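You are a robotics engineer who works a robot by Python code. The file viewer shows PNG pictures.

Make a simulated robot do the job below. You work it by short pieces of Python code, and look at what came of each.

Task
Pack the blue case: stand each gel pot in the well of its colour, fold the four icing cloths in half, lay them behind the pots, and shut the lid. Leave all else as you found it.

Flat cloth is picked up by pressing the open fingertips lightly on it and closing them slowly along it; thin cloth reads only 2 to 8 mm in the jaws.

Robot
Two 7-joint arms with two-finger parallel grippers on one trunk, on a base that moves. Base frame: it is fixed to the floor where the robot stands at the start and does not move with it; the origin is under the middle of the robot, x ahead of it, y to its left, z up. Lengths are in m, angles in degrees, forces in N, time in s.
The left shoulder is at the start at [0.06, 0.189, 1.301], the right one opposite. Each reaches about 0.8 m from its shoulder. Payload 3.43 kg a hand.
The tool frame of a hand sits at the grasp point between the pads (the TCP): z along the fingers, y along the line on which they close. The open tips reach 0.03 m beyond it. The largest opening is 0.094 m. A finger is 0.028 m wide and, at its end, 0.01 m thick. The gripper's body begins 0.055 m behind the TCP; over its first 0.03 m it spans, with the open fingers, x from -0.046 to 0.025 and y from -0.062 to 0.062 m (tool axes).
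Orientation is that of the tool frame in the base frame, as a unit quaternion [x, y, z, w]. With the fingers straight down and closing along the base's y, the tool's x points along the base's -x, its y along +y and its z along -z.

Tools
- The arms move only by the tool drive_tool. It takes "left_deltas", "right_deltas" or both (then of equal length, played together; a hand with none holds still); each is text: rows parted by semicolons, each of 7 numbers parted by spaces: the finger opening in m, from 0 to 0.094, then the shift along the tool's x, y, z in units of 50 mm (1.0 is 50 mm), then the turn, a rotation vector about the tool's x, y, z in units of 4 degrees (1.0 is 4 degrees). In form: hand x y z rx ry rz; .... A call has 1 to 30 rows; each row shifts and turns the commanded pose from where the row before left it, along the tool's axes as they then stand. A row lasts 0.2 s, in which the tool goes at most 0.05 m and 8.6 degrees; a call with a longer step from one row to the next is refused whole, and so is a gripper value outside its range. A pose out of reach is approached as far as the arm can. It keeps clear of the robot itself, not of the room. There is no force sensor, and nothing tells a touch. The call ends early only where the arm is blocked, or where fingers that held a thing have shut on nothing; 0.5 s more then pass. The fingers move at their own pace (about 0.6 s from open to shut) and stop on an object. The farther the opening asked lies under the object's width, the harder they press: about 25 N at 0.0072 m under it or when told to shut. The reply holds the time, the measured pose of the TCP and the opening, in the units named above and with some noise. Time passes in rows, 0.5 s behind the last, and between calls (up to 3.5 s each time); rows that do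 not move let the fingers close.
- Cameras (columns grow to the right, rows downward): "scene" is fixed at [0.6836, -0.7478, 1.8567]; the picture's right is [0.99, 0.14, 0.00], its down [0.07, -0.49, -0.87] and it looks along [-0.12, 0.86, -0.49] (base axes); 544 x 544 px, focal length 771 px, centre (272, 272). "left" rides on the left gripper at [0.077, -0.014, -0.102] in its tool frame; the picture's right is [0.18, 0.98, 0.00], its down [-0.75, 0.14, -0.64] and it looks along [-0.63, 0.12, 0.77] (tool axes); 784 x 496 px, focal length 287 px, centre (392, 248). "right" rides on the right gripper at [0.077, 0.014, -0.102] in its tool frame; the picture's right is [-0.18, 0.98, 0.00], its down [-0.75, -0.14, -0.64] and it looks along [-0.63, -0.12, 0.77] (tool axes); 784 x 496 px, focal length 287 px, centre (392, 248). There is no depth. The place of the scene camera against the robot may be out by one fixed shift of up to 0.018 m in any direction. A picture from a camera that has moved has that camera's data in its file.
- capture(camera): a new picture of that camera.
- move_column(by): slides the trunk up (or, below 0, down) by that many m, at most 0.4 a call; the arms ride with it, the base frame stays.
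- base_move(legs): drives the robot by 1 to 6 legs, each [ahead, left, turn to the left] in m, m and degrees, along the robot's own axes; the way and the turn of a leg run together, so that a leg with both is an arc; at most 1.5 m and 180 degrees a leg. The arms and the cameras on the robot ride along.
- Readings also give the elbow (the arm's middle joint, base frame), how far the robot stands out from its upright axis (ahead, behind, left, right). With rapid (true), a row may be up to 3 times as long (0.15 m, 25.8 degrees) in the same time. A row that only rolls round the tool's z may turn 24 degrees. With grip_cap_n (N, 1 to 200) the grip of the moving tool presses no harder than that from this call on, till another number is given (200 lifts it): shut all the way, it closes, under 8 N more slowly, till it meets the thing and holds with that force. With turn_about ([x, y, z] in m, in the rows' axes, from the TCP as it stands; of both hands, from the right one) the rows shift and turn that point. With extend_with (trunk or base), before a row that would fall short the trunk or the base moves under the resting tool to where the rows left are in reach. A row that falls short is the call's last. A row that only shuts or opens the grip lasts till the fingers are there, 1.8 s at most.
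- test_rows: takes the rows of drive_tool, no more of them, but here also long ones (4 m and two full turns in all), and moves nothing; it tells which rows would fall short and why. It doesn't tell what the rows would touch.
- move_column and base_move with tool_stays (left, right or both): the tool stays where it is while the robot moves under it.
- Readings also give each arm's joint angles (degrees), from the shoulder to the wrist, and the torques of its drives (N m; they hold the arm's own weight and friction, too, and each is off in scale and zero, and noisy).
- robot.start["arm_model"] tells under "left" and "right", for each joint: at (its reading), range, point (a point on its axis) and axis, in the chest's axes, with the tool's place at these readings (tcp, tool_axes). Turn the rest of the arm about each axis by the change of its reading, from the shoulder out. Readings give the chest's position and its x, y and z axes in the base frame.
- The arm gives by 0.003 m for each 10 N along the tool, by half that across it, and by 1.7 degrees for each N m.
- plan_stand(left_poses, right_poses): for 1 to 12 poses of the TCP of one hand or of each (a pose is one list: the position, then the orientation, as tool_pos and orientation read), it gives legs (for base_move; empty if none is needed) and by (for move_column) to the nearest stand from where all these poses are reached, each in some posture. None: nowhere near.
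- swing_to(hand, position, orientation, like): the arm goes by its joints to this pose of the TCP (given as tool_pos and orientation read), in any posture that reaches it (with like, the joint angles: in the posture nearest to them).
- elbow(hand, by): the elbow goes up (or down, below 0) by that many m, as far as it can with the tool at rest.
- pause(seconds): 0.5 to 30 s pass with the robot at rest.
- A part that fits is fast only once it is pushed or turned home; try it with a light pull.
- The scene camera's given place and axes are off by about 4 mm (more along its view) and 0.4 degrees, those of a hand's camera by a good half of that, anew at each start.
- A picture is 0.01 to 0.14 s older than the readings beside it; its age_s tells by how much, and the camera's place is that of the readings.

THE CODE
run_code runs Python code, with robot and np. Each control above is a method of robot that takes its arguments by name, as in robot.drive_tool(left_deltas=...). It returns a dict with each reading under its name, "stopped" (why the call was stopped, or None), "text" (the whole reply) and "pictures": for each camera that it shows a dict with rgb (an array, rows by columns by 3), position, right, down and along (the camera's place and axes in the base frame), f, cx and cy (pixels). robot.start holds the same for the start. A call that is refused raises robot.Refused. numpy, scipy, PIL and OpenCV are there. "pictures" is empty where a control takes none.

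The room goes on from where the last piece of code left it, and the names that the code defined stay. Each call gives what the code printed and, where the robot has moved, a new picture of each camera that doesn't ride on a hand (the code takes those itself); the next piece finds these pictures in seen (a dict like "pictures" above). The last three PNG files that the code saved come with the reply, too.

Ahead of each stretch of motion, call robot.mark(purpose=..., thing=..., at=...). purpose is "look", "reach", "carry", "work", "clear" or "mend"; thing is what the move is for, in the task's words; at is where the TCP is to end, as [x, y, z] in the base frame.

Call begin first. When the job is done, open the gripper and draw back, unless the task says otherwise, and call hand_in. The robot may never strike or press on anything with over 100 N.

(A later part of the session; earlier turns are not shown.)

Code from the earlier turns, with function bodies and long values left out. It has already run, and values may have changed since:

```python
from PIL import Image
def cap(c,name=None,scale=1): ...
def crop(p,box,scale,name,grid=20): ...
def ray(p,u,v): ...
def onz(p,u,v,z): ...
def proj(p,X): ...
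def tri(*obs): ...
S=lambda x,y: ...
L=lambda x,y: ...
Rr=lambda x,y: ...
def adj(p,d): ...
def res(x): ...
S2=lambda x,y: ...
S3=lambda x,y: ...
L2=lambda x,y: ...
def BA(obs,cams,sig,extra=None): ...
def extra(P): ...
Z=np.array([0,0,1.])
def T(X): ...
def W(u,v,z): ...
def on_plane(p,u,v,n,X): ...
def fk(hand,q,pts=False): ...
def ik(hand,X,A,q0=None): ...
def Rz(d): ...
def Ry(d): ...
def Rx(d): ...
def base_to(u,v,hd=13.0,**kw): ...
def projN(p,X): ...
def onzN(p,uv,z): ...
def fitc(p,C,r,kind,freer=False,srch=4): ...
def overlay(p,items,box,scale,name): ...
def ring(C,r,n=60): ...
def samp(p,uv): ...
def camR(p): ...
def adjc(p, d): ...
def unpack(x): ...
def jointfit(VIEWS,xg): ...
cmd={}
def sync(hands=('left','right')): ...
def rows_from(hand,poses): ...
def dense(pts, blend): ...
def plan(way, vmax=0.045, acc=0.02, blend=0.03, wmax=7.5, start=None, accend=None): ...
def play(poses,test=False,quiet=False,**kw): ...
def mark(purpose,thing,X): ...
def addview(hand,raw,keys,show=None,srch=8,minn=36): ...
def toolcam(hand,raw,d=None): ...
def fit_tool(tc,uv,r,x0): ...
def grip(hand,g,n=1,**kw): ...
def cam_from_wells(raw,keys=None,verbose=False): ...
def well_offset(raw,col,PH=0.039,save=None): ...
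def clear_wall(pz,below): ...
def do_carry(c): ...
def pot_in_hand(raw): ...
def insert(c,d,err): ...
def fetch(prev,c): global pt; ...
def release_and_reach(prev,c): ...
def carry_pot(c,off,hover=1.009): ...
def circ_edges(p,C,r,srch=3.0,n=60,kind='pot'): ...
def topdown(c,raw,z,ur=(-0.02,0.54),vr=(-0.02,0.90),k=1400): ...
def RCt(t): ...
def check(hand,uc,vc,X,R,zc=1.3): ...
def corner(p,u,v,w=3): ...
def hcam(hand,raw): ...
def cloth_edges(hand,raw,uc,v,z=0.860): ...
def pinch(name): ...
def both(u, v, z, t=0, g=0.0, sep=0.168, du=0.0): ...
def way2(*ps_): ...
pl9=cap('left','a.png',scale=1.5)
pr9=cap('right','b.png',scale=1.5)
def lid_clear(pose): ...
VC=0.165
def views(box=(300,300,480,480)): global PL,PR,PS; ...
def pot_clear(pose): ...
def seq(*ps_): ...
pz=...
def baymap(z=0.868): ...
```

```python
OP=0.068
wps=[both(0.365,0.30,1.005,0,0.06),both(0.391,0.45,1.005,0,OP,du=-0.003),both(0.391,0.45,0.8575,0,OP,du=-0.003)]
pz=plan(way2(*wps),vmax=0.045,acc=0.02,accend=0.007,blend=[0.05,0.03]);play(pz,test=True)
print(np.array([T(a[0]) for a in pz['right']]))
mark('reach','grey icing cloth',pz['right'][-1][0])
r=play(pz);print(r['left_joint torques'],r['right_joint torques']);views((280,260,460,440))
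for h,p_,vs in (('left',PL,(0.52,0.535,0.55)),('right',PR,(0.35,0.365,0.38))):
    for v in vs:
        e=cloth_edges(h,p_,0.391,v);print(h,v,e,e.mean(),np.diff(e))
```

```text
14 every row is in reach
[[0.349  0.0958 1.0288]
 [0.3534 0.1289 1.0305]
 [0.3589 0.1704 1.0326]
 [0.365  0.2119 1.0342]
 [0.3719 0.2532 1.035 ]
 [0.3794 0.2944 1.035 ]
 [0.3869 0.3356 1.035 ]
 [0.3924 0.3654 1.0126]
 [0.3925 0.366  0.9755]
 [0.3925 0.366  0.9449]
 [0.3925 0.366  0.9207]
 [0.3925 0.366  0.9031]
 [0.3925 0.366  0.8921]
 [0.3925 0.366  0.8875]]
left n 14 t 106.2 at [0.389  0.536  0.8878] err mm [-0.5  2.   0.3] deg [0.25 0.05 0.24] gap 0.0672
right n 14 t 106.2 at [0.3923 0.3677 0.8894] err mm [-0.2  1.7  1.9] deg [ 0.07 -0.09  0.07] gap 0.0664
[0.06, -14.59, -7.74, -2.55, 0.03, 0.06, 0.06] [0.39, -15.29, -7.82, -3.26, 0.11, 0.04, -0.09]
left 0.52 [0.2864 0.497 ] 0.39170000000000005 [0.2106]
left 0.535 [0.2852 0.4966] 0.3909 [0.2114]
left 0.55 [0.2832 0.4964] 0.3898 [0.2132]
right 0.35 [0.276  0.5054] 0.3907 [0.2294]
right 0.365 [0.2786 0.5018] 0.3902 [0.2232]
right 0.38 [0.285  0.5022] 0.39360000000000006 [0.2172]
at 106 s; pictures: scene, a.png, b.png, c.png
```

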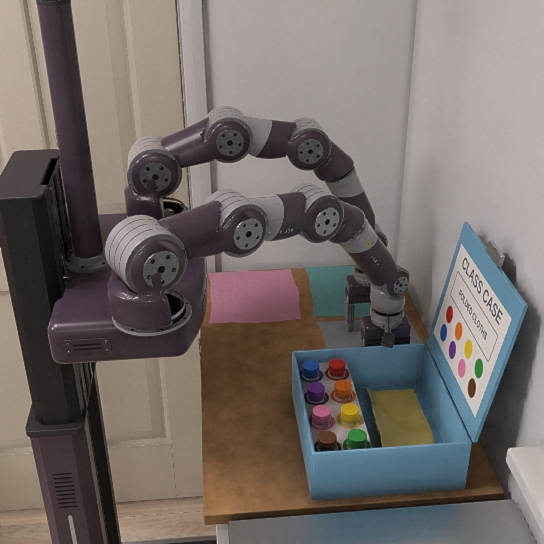

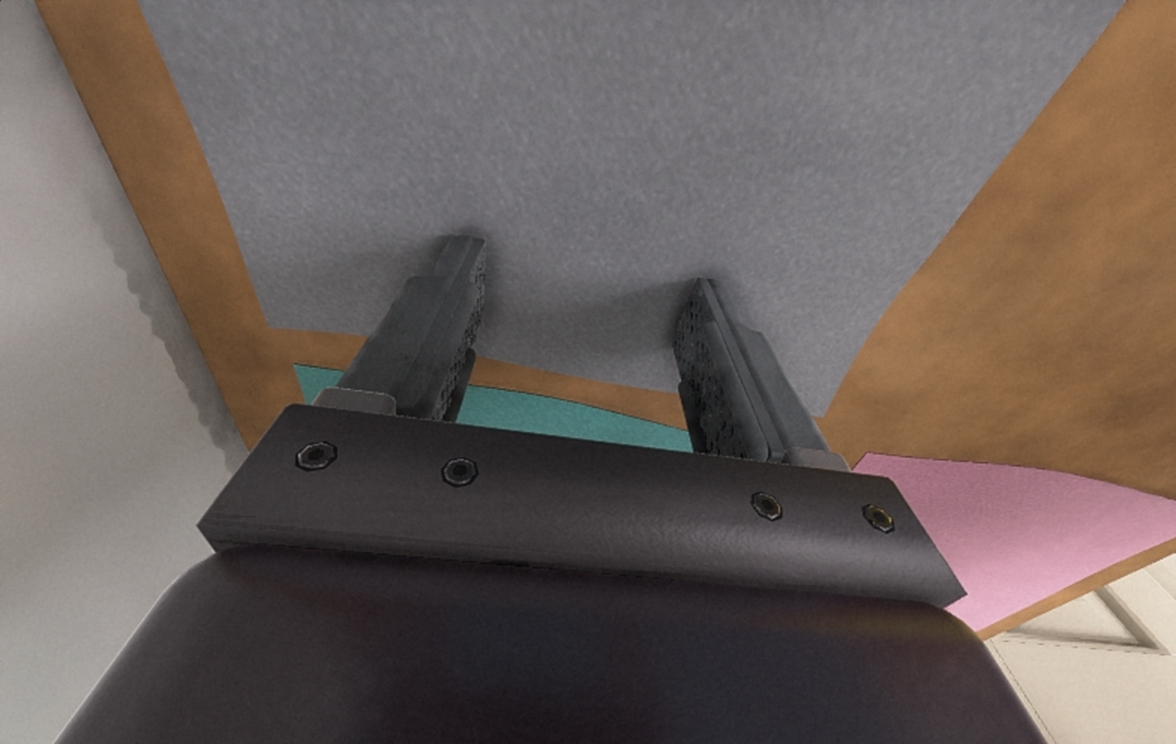

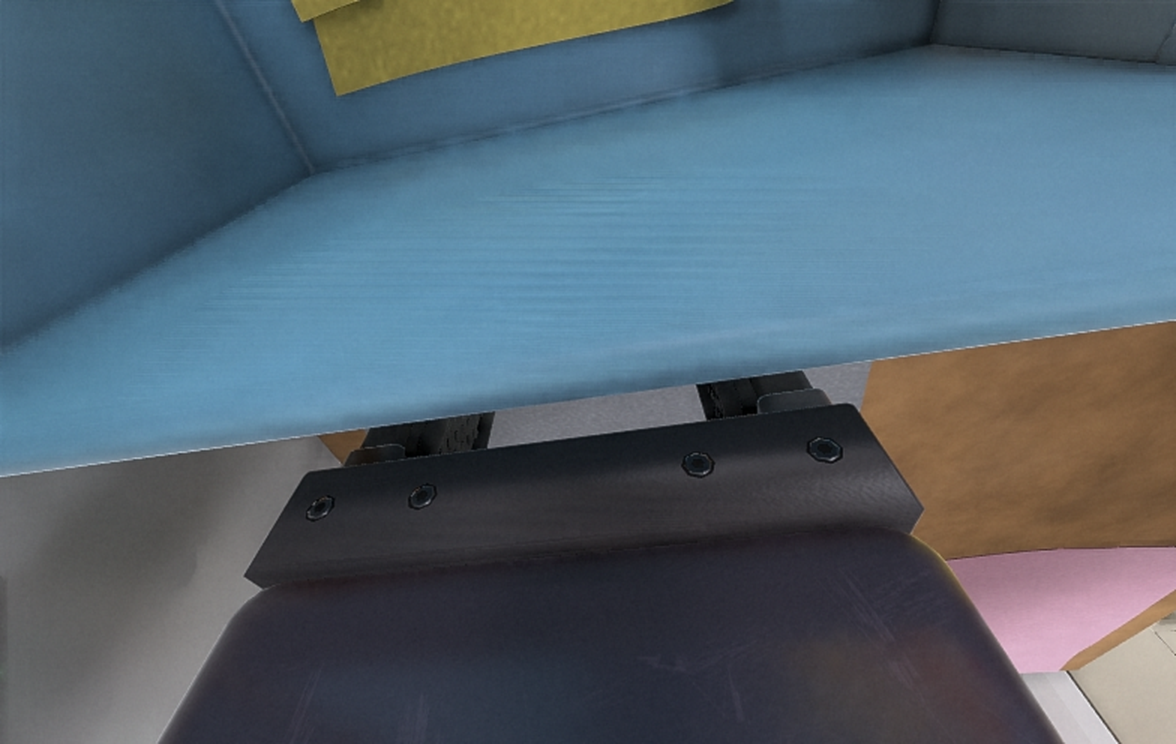

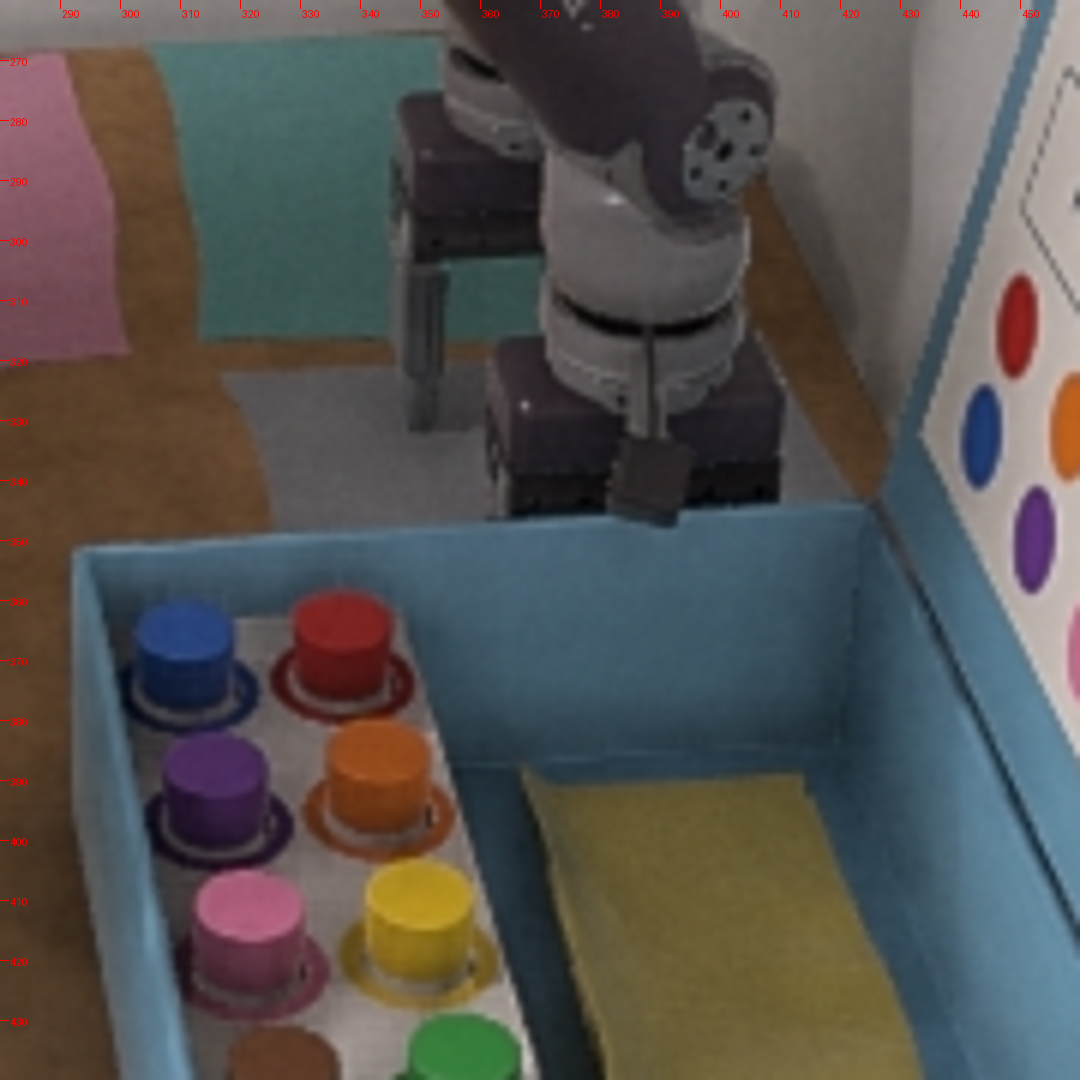

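```python
def pinch(name,dz,op=OP):
    mark('work',name,cmd['right'][0])
    gs=[op]+list(np.linspace(op,0.012,10)[1:])+[0.0]
    ps_={}
    for h in ('left','right'):
        X,R,_=cmd[h];ps_[h]=[(X-Z*dz[h]+Z*0.00011*i,R,float(g)) for i,g in enumerate(gs)]
    return play(ps_)
r=pinch('grey icing cloth',{'left':0.003,'right':0.001});views((280,260,460,440))
```

```text
left n 11 t 114.7 at [0.3897 0.5363 0.8875] err mm [0.2 2.3 1.9] deg [-0.02 -0.16 -0.18] gap 0.0028
right n 11 t 114.7 at [0.3926 0.3677 0.8893] err mm [0.1 1.7 1.7] deg [ 0.16 -0.02  0.07] gap 0.002
at 115 s; pictures: scene, a.png, b.png, c.png
```

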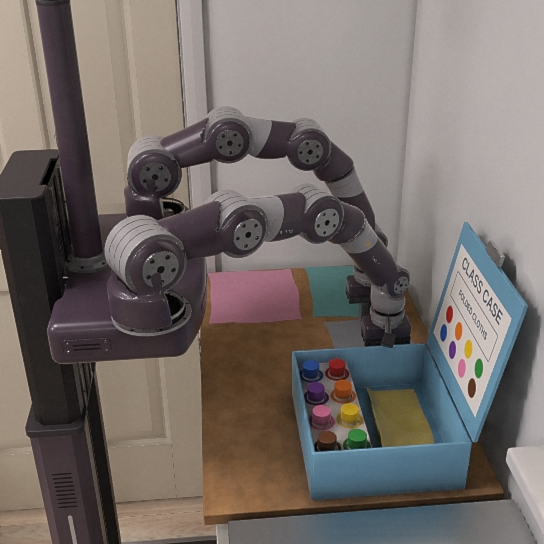

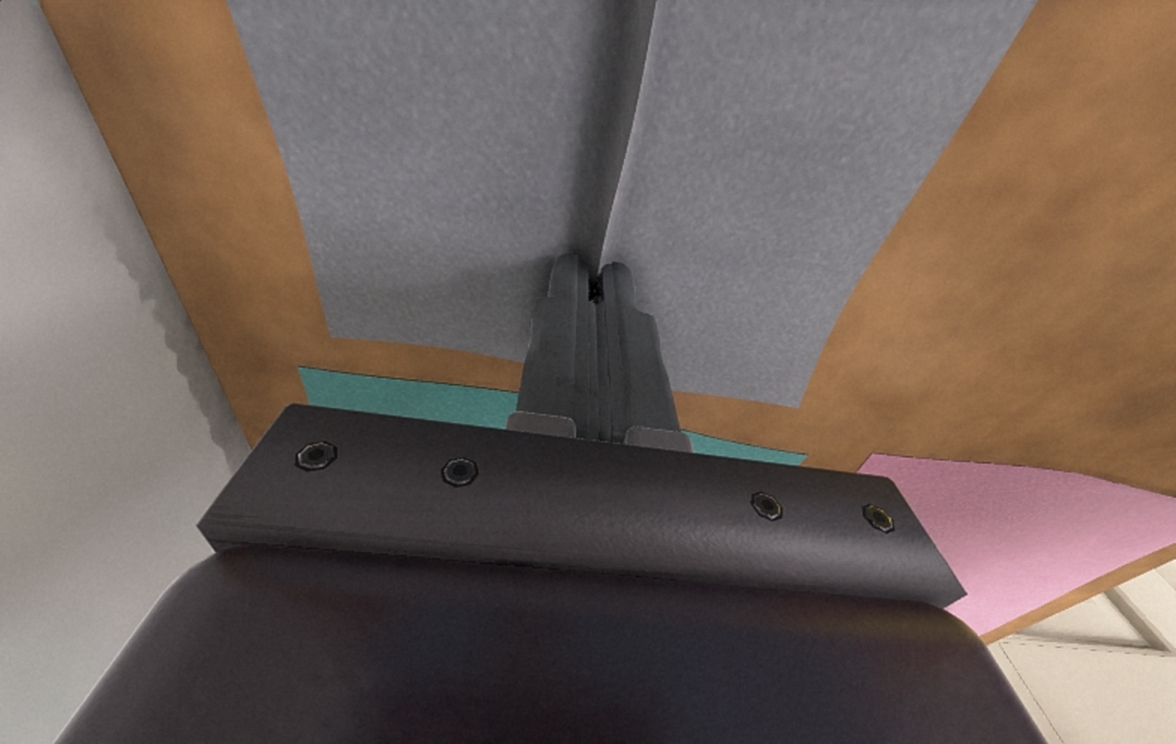

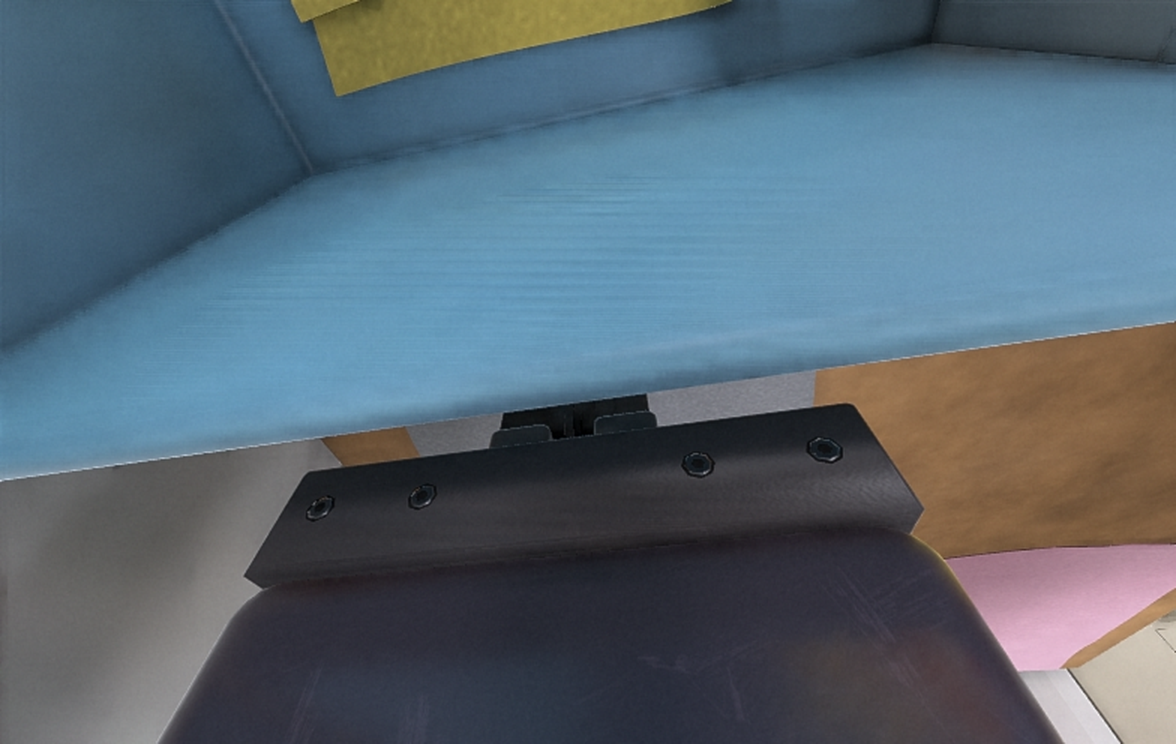

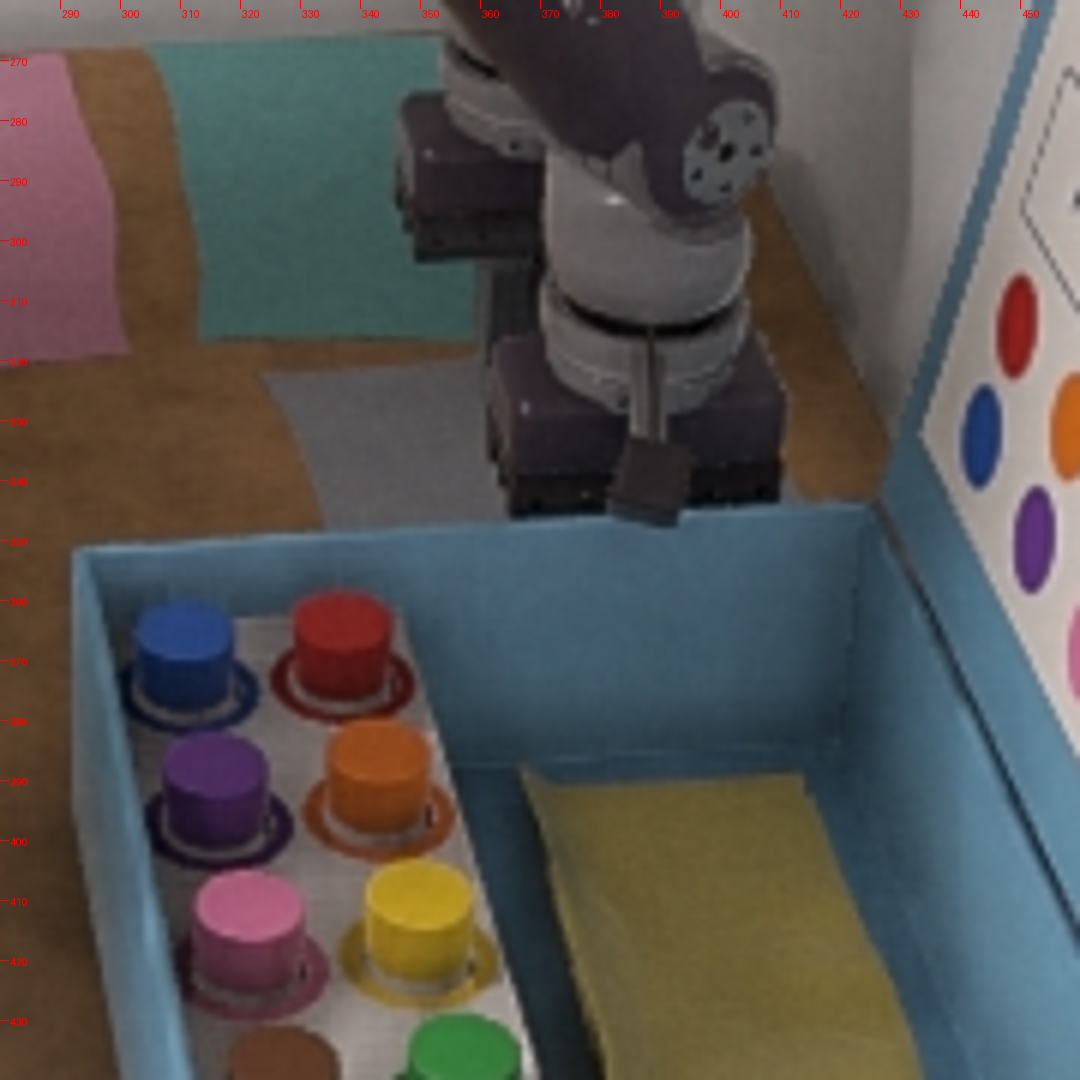

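```python
wps=[both(0.388,0.452,0.96,0,du=-0.003),both(0.385,0.452,1.095,6,du=-0.003),both(0.40,VC,1.095,18,du=-0.003),both(0.43,VC,0.966,25,du=-0.003)]
pz=plan(way2(*wps),vmax=0.036,acc=0.010,accend=0.008,blend=[0.02,0.035,0.02]);play(pz,test=True)
print(min(lid_clear({h:pz[h][i] for h in pz}) for i in range(len(pz['left']))))
print(np.array([T(a[0]+a[1][:,2]*.03) for a in pz['right']]))
```

```text
22 every row is in reach
0.001138930748620981
[[0.3923 0.3661 0.8651]
 [0.3918 0.3665 0.882 ]
 [0.391  0.367  0.9083]
 [0.39   0.3676 0.9421]
 [0.3891 0.368  0.9767]
 [0.3884 0.368  1.0113]
 [0.3876 0.368  1.0459]
 [0.387  0.3638 1.0799]
 [0.3883 0.3345 1.0949]
 [0.3901 0.2999 1.0949]
 [0.3919 0.2653 1.0949]
 [0.3937 0.2307 1.0948]
 [0.3955 0.1961 1.0948]
 [0.3973 0.1615 1.0949]
 [0.3991 0.1269 1.0949]
 [0.4012 0.0925 1.0938]
 [0.4084 0.081  1.0652]
 [0.4163 0.081  1.0316]
 [0.4227 0.081  1.004 ]
 [0.4273 0.081  0.9839]
 [0.4303 0.081  0.9712]
 [0.4315 0.081  0.966 ]]
at 115 s; pictures: scene
```

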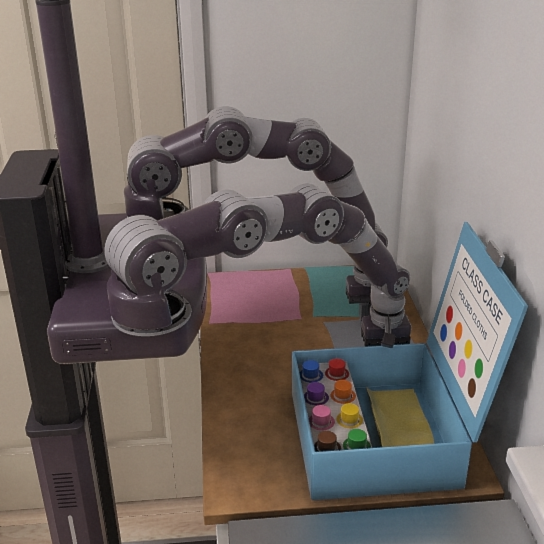

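```python
print([round(lid_clear({h:pz[h][i] for h in pz}),3) for i in range(6,len(pz['left']))])
mark('work','grey icing cloth',pz['right'][7][0])
mark('carry','grey icing cloth',both(0.352,VC,0.893)['right'][0])
r=play(pz);views()
```

```text
[np.float64(0.045), np.float64(0.054), np.float64(0.059), np.float64(0.06), np.float64(0.061), np.float64(0.062), np.float64(0.062), np.float64(0.063), np.float64(0.064), np.float64(0.065), np.float64(0.056), np.float64(0.046), np.float64(0.037), np.float64(0.031), np.float64(0.027), np.float64(0.025)]
left n 22 t 119.6 at [0.4154 0.249  0.9927] err mm [-0.5  0.  -0.5] deg [0.32 0.06 0.21] gap 0.002
right n 22 t 119.6 at [0.419  0.0798 0.9931] err mm [ 0.2 -1.2 -0.1] deg [ 0.15 -0.   -0.16] gap 0.002
at 120 s; pictures: scene, a.png, b.png, c.png
```

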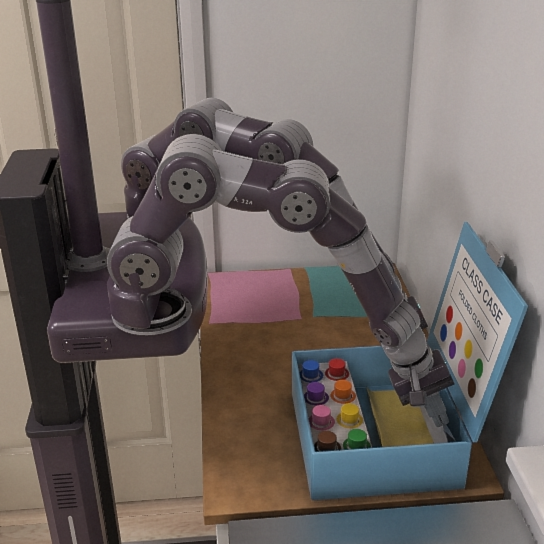

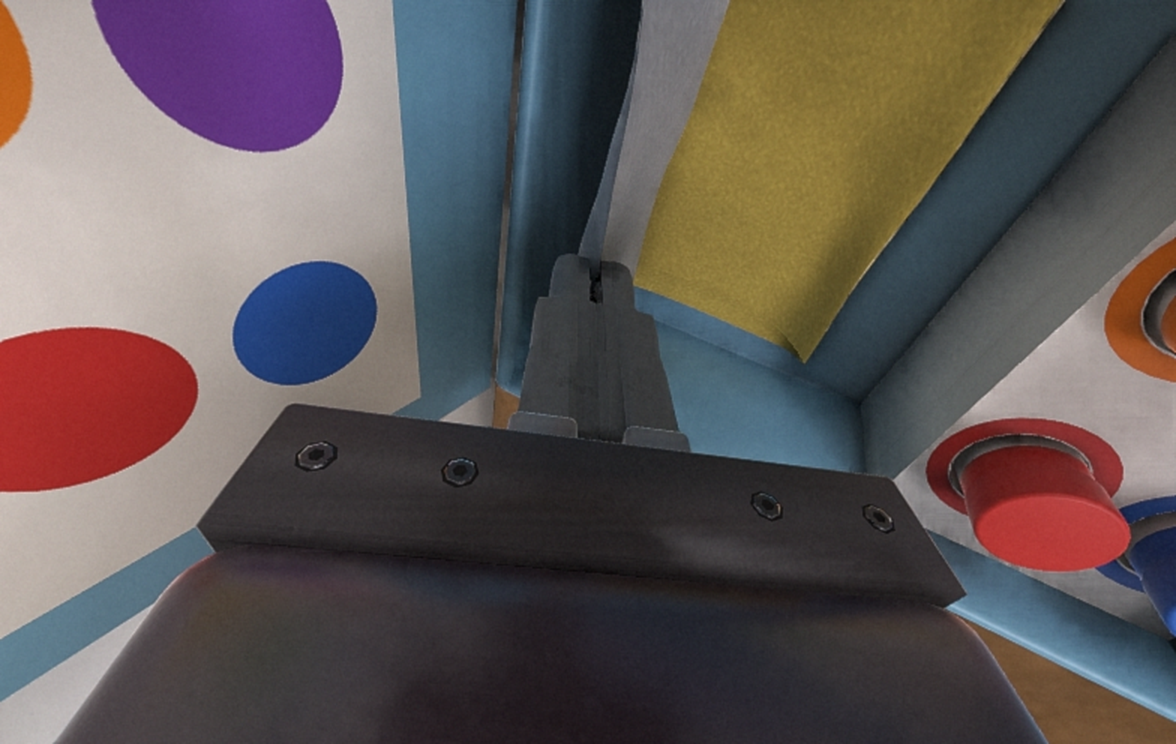

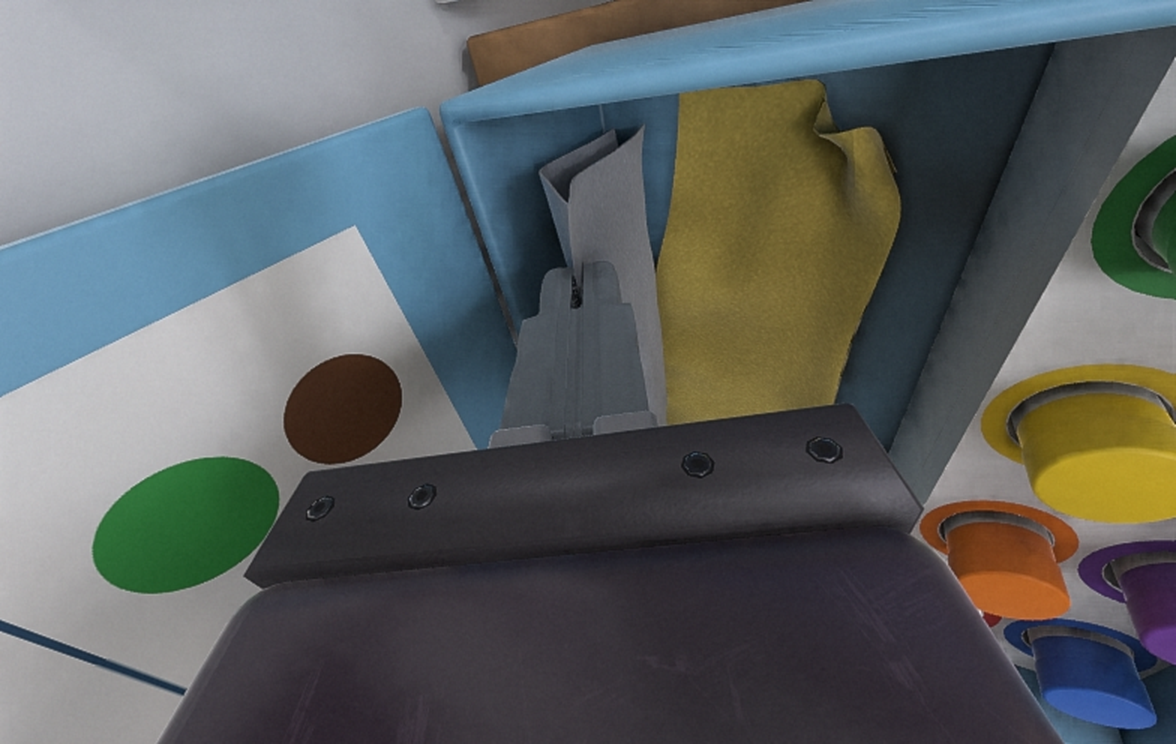

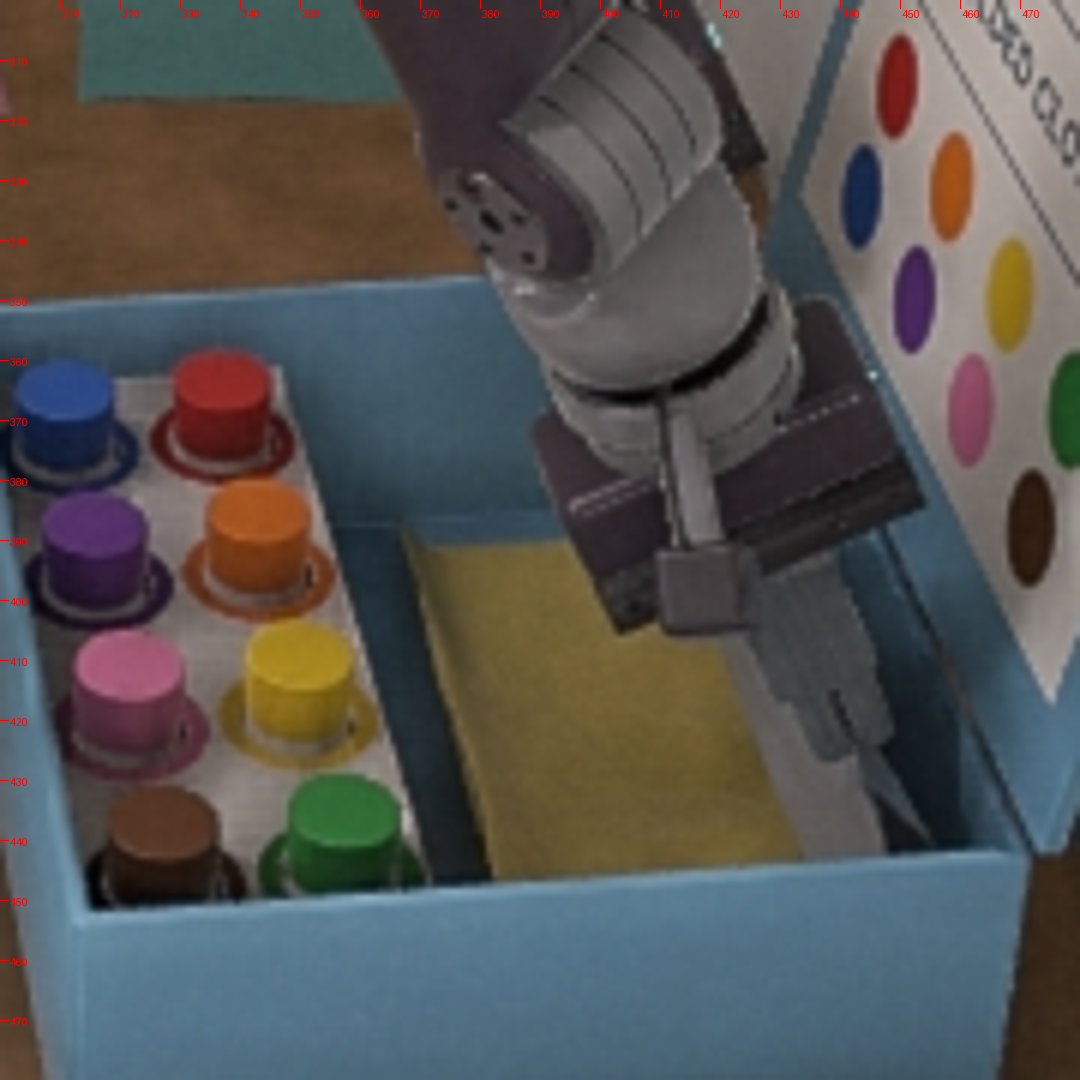

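```python
def lay(dz,uend=0.352):
    wps=[both(0.426,VC,0.945+dz,22,du=-0.003),both(0.397,VC,0.925+dz,14,du=-0.003),both(uend,VC,0.889+dz,0,du=-0.003)]
    pz=plan(way2(*wps),vmax=0.014,acc=0.007,accend=0.007,blend=0.01,wmax=4)
    return play(pz)
r=lay(0.004);views();baymap(0.872)
```

```text
left n 9 t 122.6 at [0.3503 0.2493 0.9223] err mm [-0.2  0.3 -0.7] deg [ 0.32 -0.04 -0.09] gap 0.002
right n 9 t 122.6 at [0.354  0.08   0.9228] err mm [ 0.5 -1.  -0.2] deg [ 0.16 -0.02 -0.02] gap 0.002
at 123 s; pictures: scene, b.png, c.png, d.png
```

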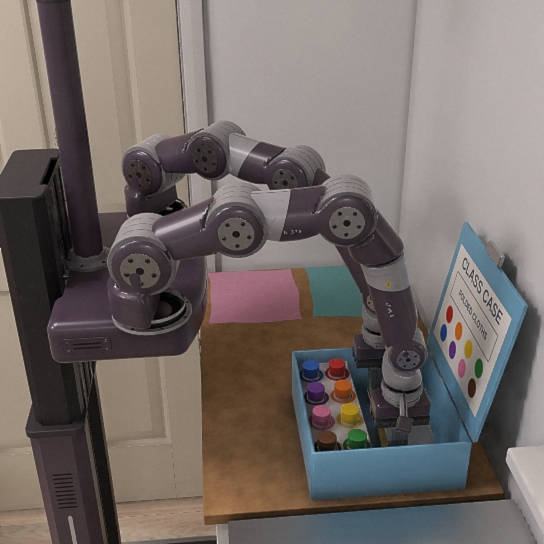

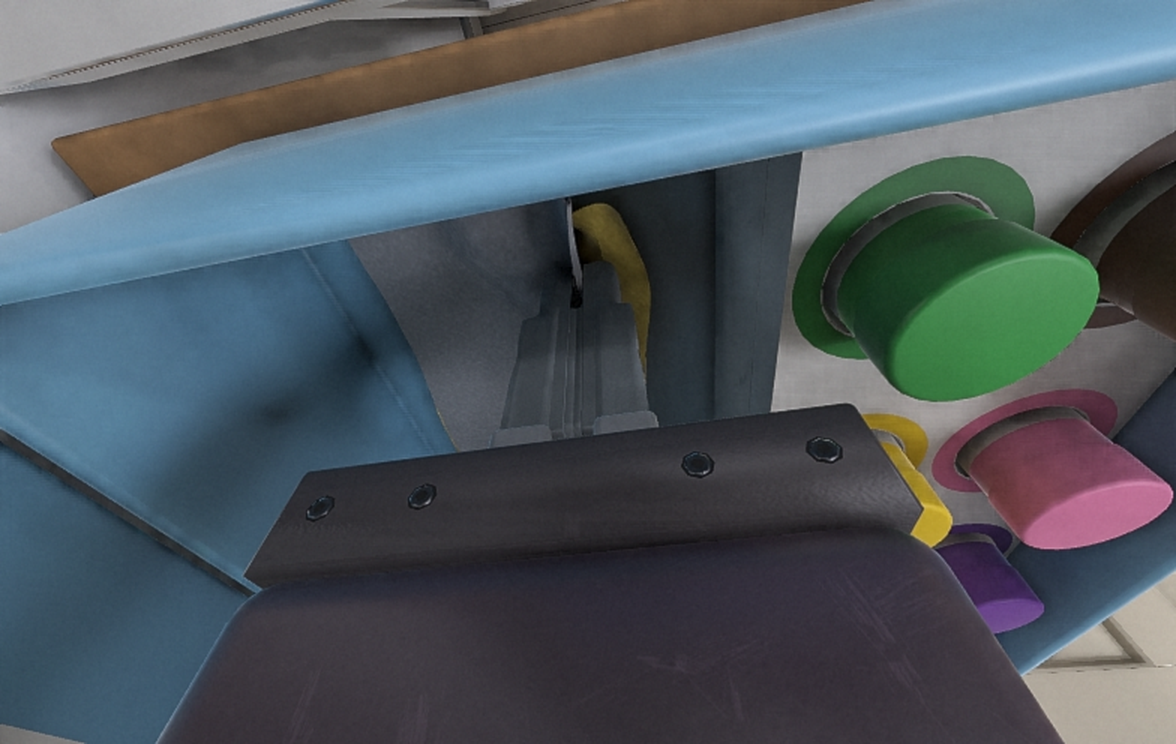

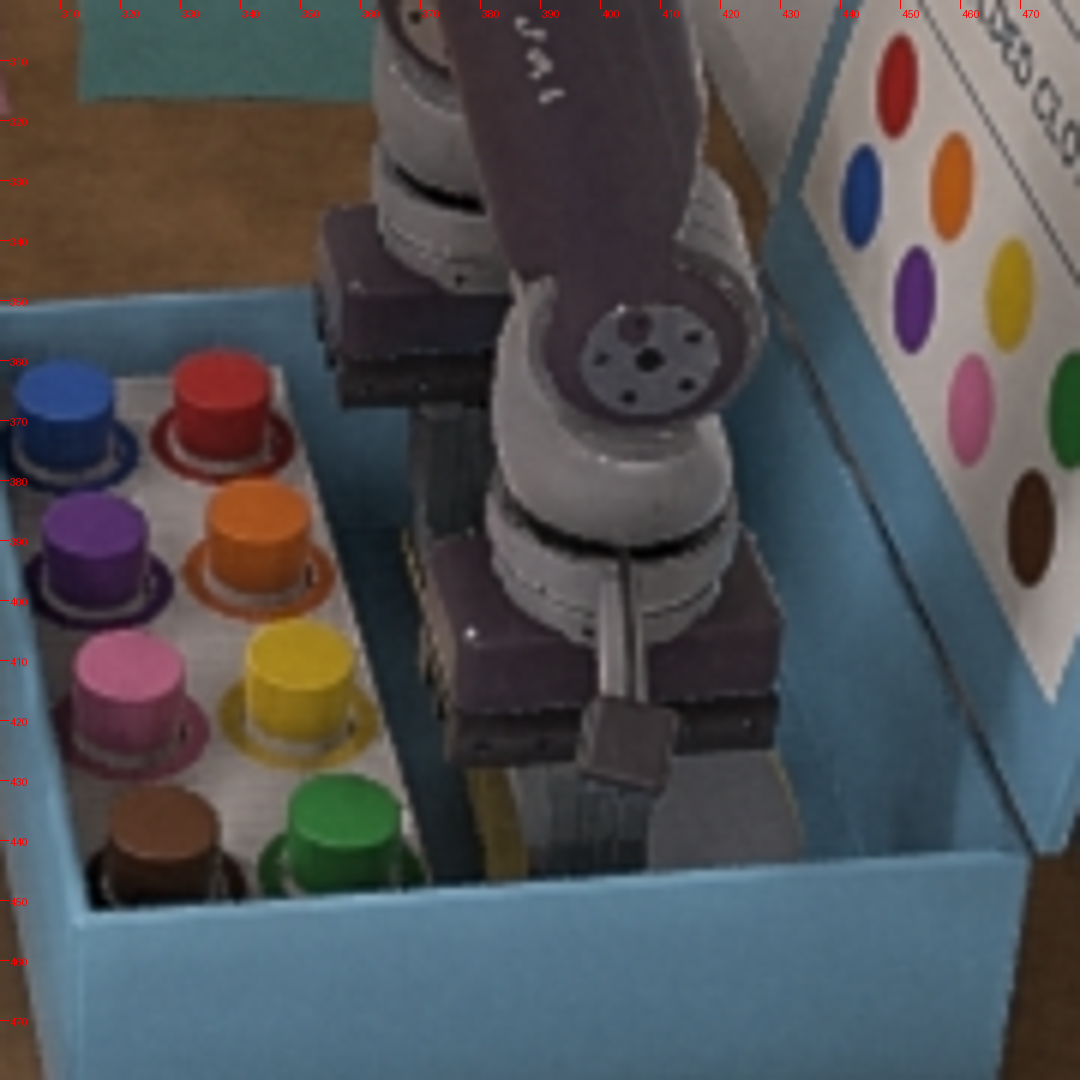

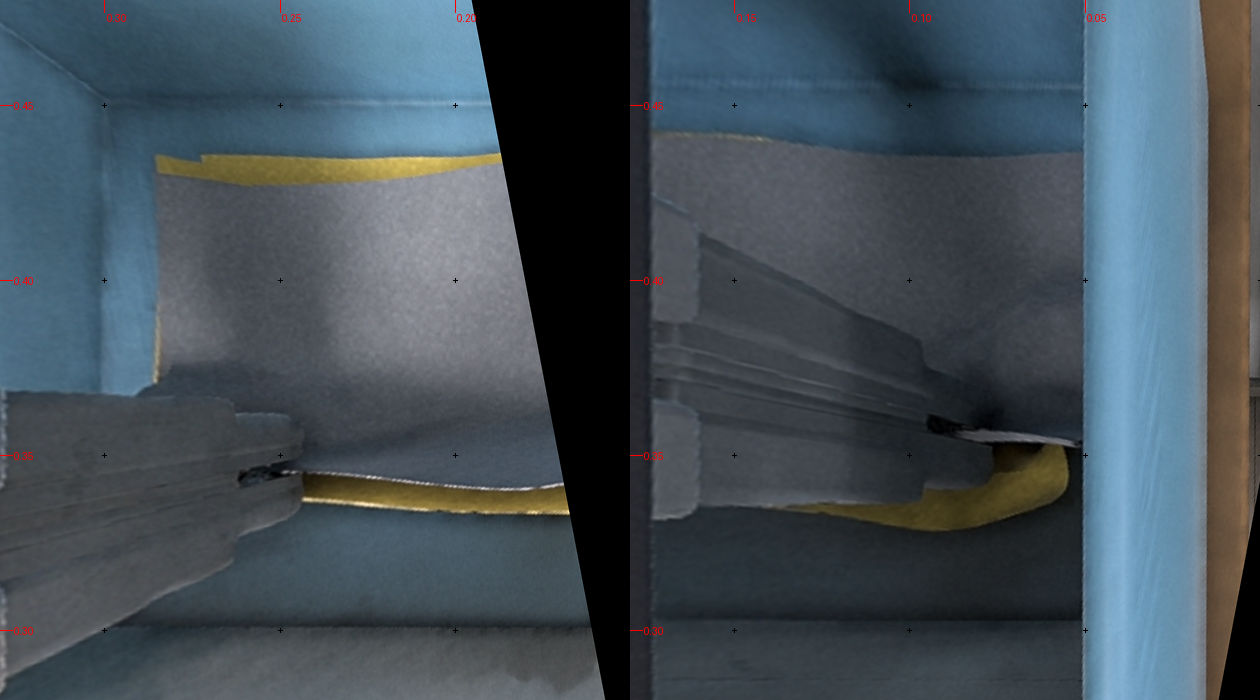

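```python
def letgo(name,dz,u0=0.352):
    mark('clear',name,both(0.345,VC,1.0)['right'][0])
    B=lambda u,z,g:both(u,VC,z,0,g,du=-0.003)
    pz=seq(B(u0-0.004,0.889+dz,0.014),B(0.343,0.890+dz,0.022),B(0.340,0.895+dz,0.022),B(0.339,0.908+dz,0.022),B(0.339,0.93+dz,0.022),B(0.342,0.962+dz/2,0.024),B(0.345,0.988,0.04),B(0.347,1.0,OP))
    return play(pz)
r=letgo('grey icing cloth',0.004);views();baymap(0.872)
```

```text
left n 8 t 124.5 at [0.3447 0.2496 1.0291] err mm [-0.8  0.6 -0.9] deg [ 0.12 -0.34 -0.09] gap 0.068
right n 8 t 124.5 at [0.348  0.0803 1.0303] err mm [-0.5 -0.7  0.3] deg [ 0.29 -0.36 -0.09] gap 0.068
at 125 s; pictures: scene, b.png, c.png, d.png
```

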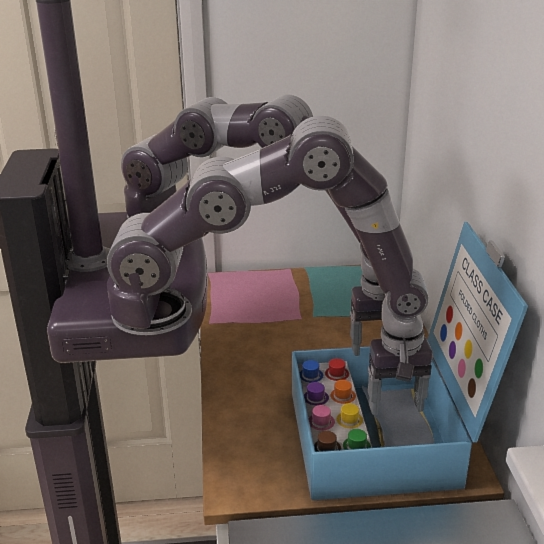

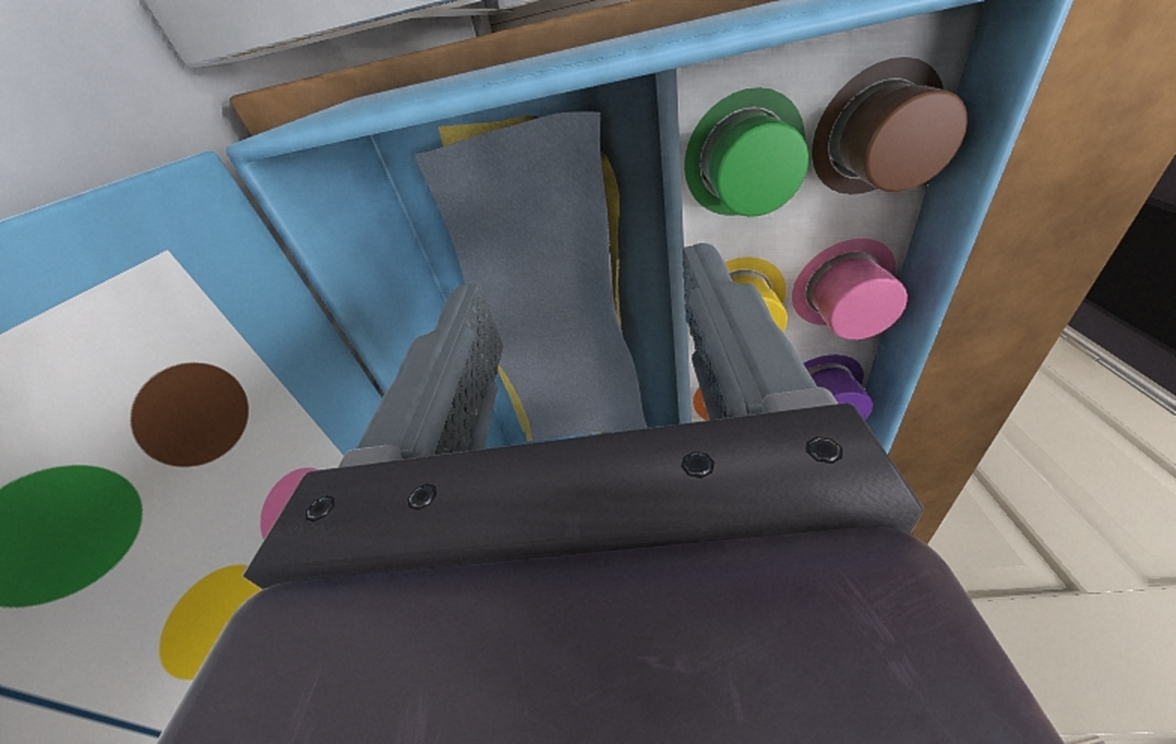

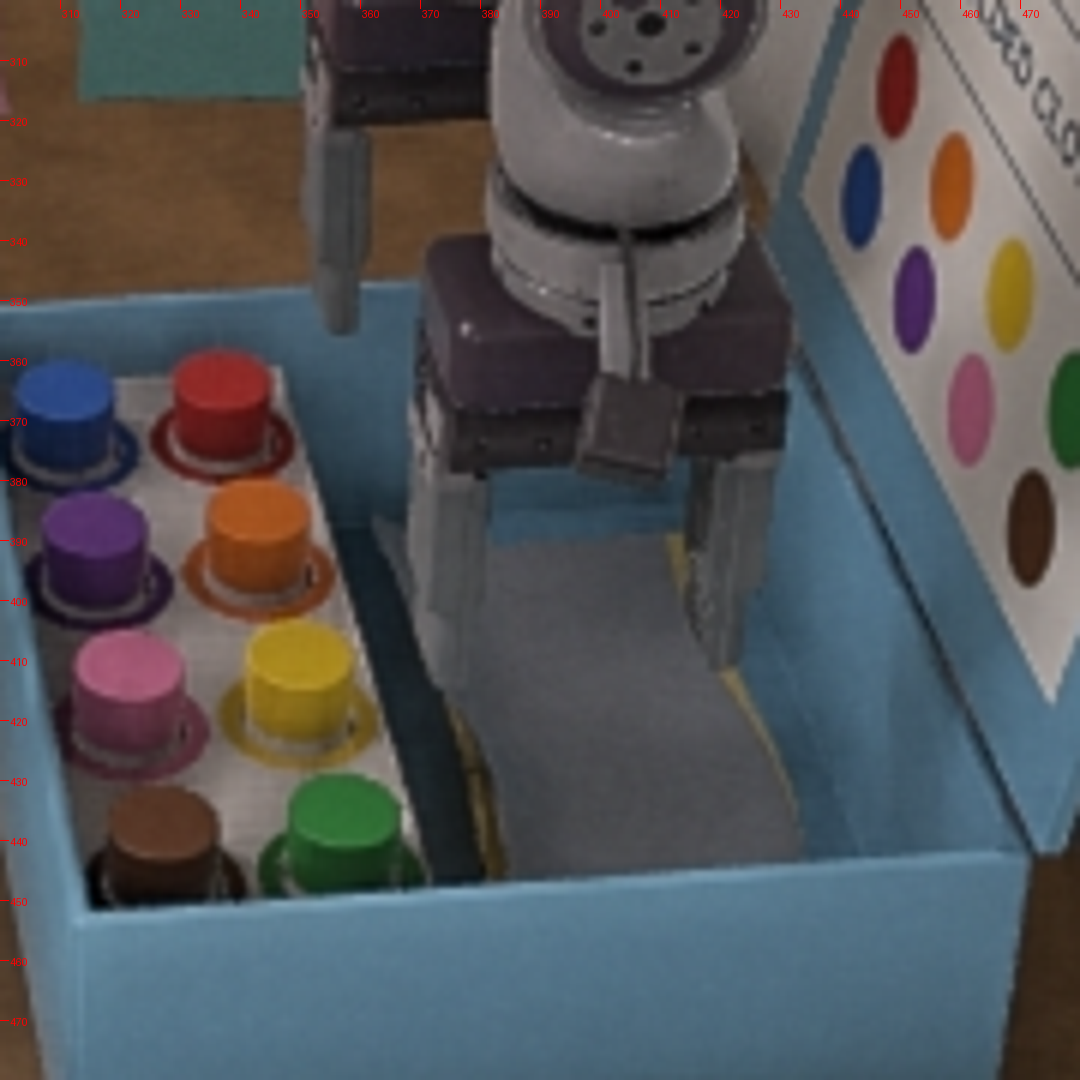

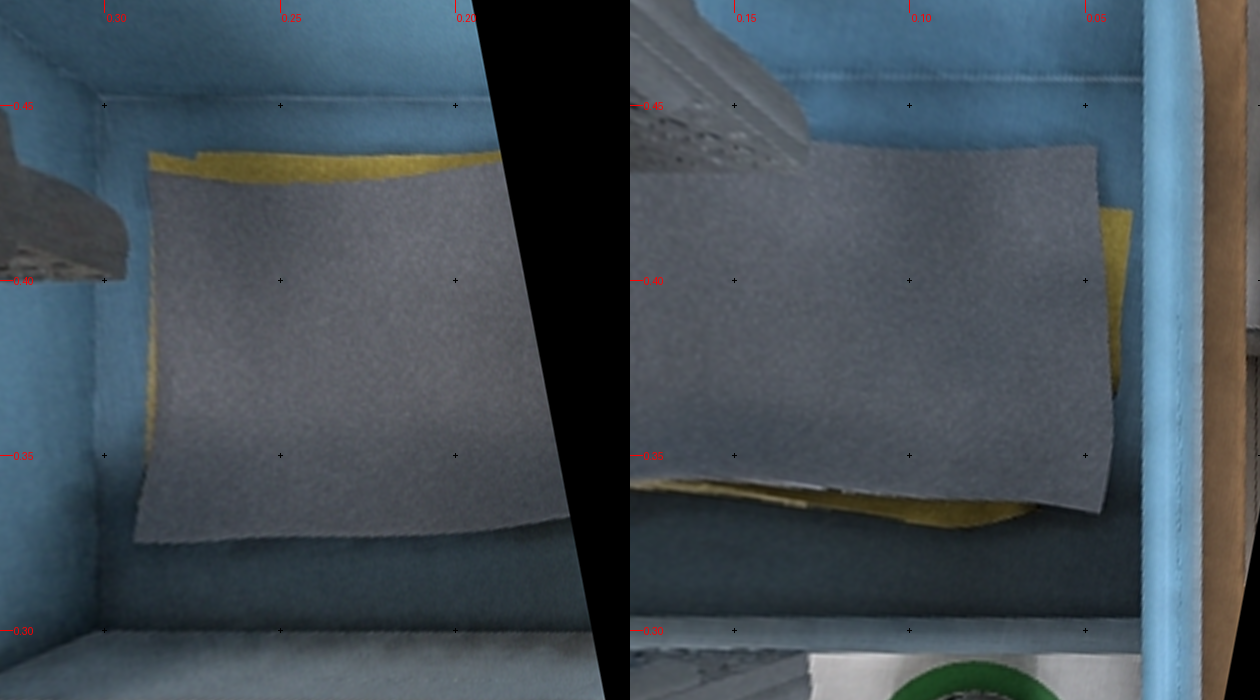

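```python
c=hcam('left',pl9);c2=hcam('right',pr9)
crop(pl9,(500,20,784,250),4.4,'a.png',10);crop(pr9,(500,20,784,250),4.4,'b.png',10)
for z in (0.1,0.2,0.3):
    print(z,T(onz(c,857/1.5,70/1.5,z)),T(onz(c,810/1.5,100/1.5,z)),T(onz(c2,838/1.5,85/1.5,z)),T(onz(c2,790/1.5,119/1.5,z)))
print('leg',T(onz(c,980/1.5,264/1.5,0)),T(onz(c,965/1.5,272/1.5,0)))
```

```text
0.1 [-0.4238  0.4422  0.1   ] [-0.3534  0.5114  0.1   ] [-0.3773  0.5094  0.1   ] [-0.282   0.5571  0.1   ]
0.2 [-0.3711  0.4435  0.2   ] [-0.307   0.5065  0.2   ] [-0.3317  0.4894  0.2   ] [-0.2449  0.5328  0.2   ]
0.3 [-0.3183  0.4448  0.3   ] [-0.2606  0.5015  0.3   ] [-0.2862  0.4694  0.3   ] [-0.2079  0.5085  0.3   ]
leg [-1.132   0.8102  0.    ] [-1.1067  0.8423  0.    ]
at 125 s; pictures: a.png, b.png
```

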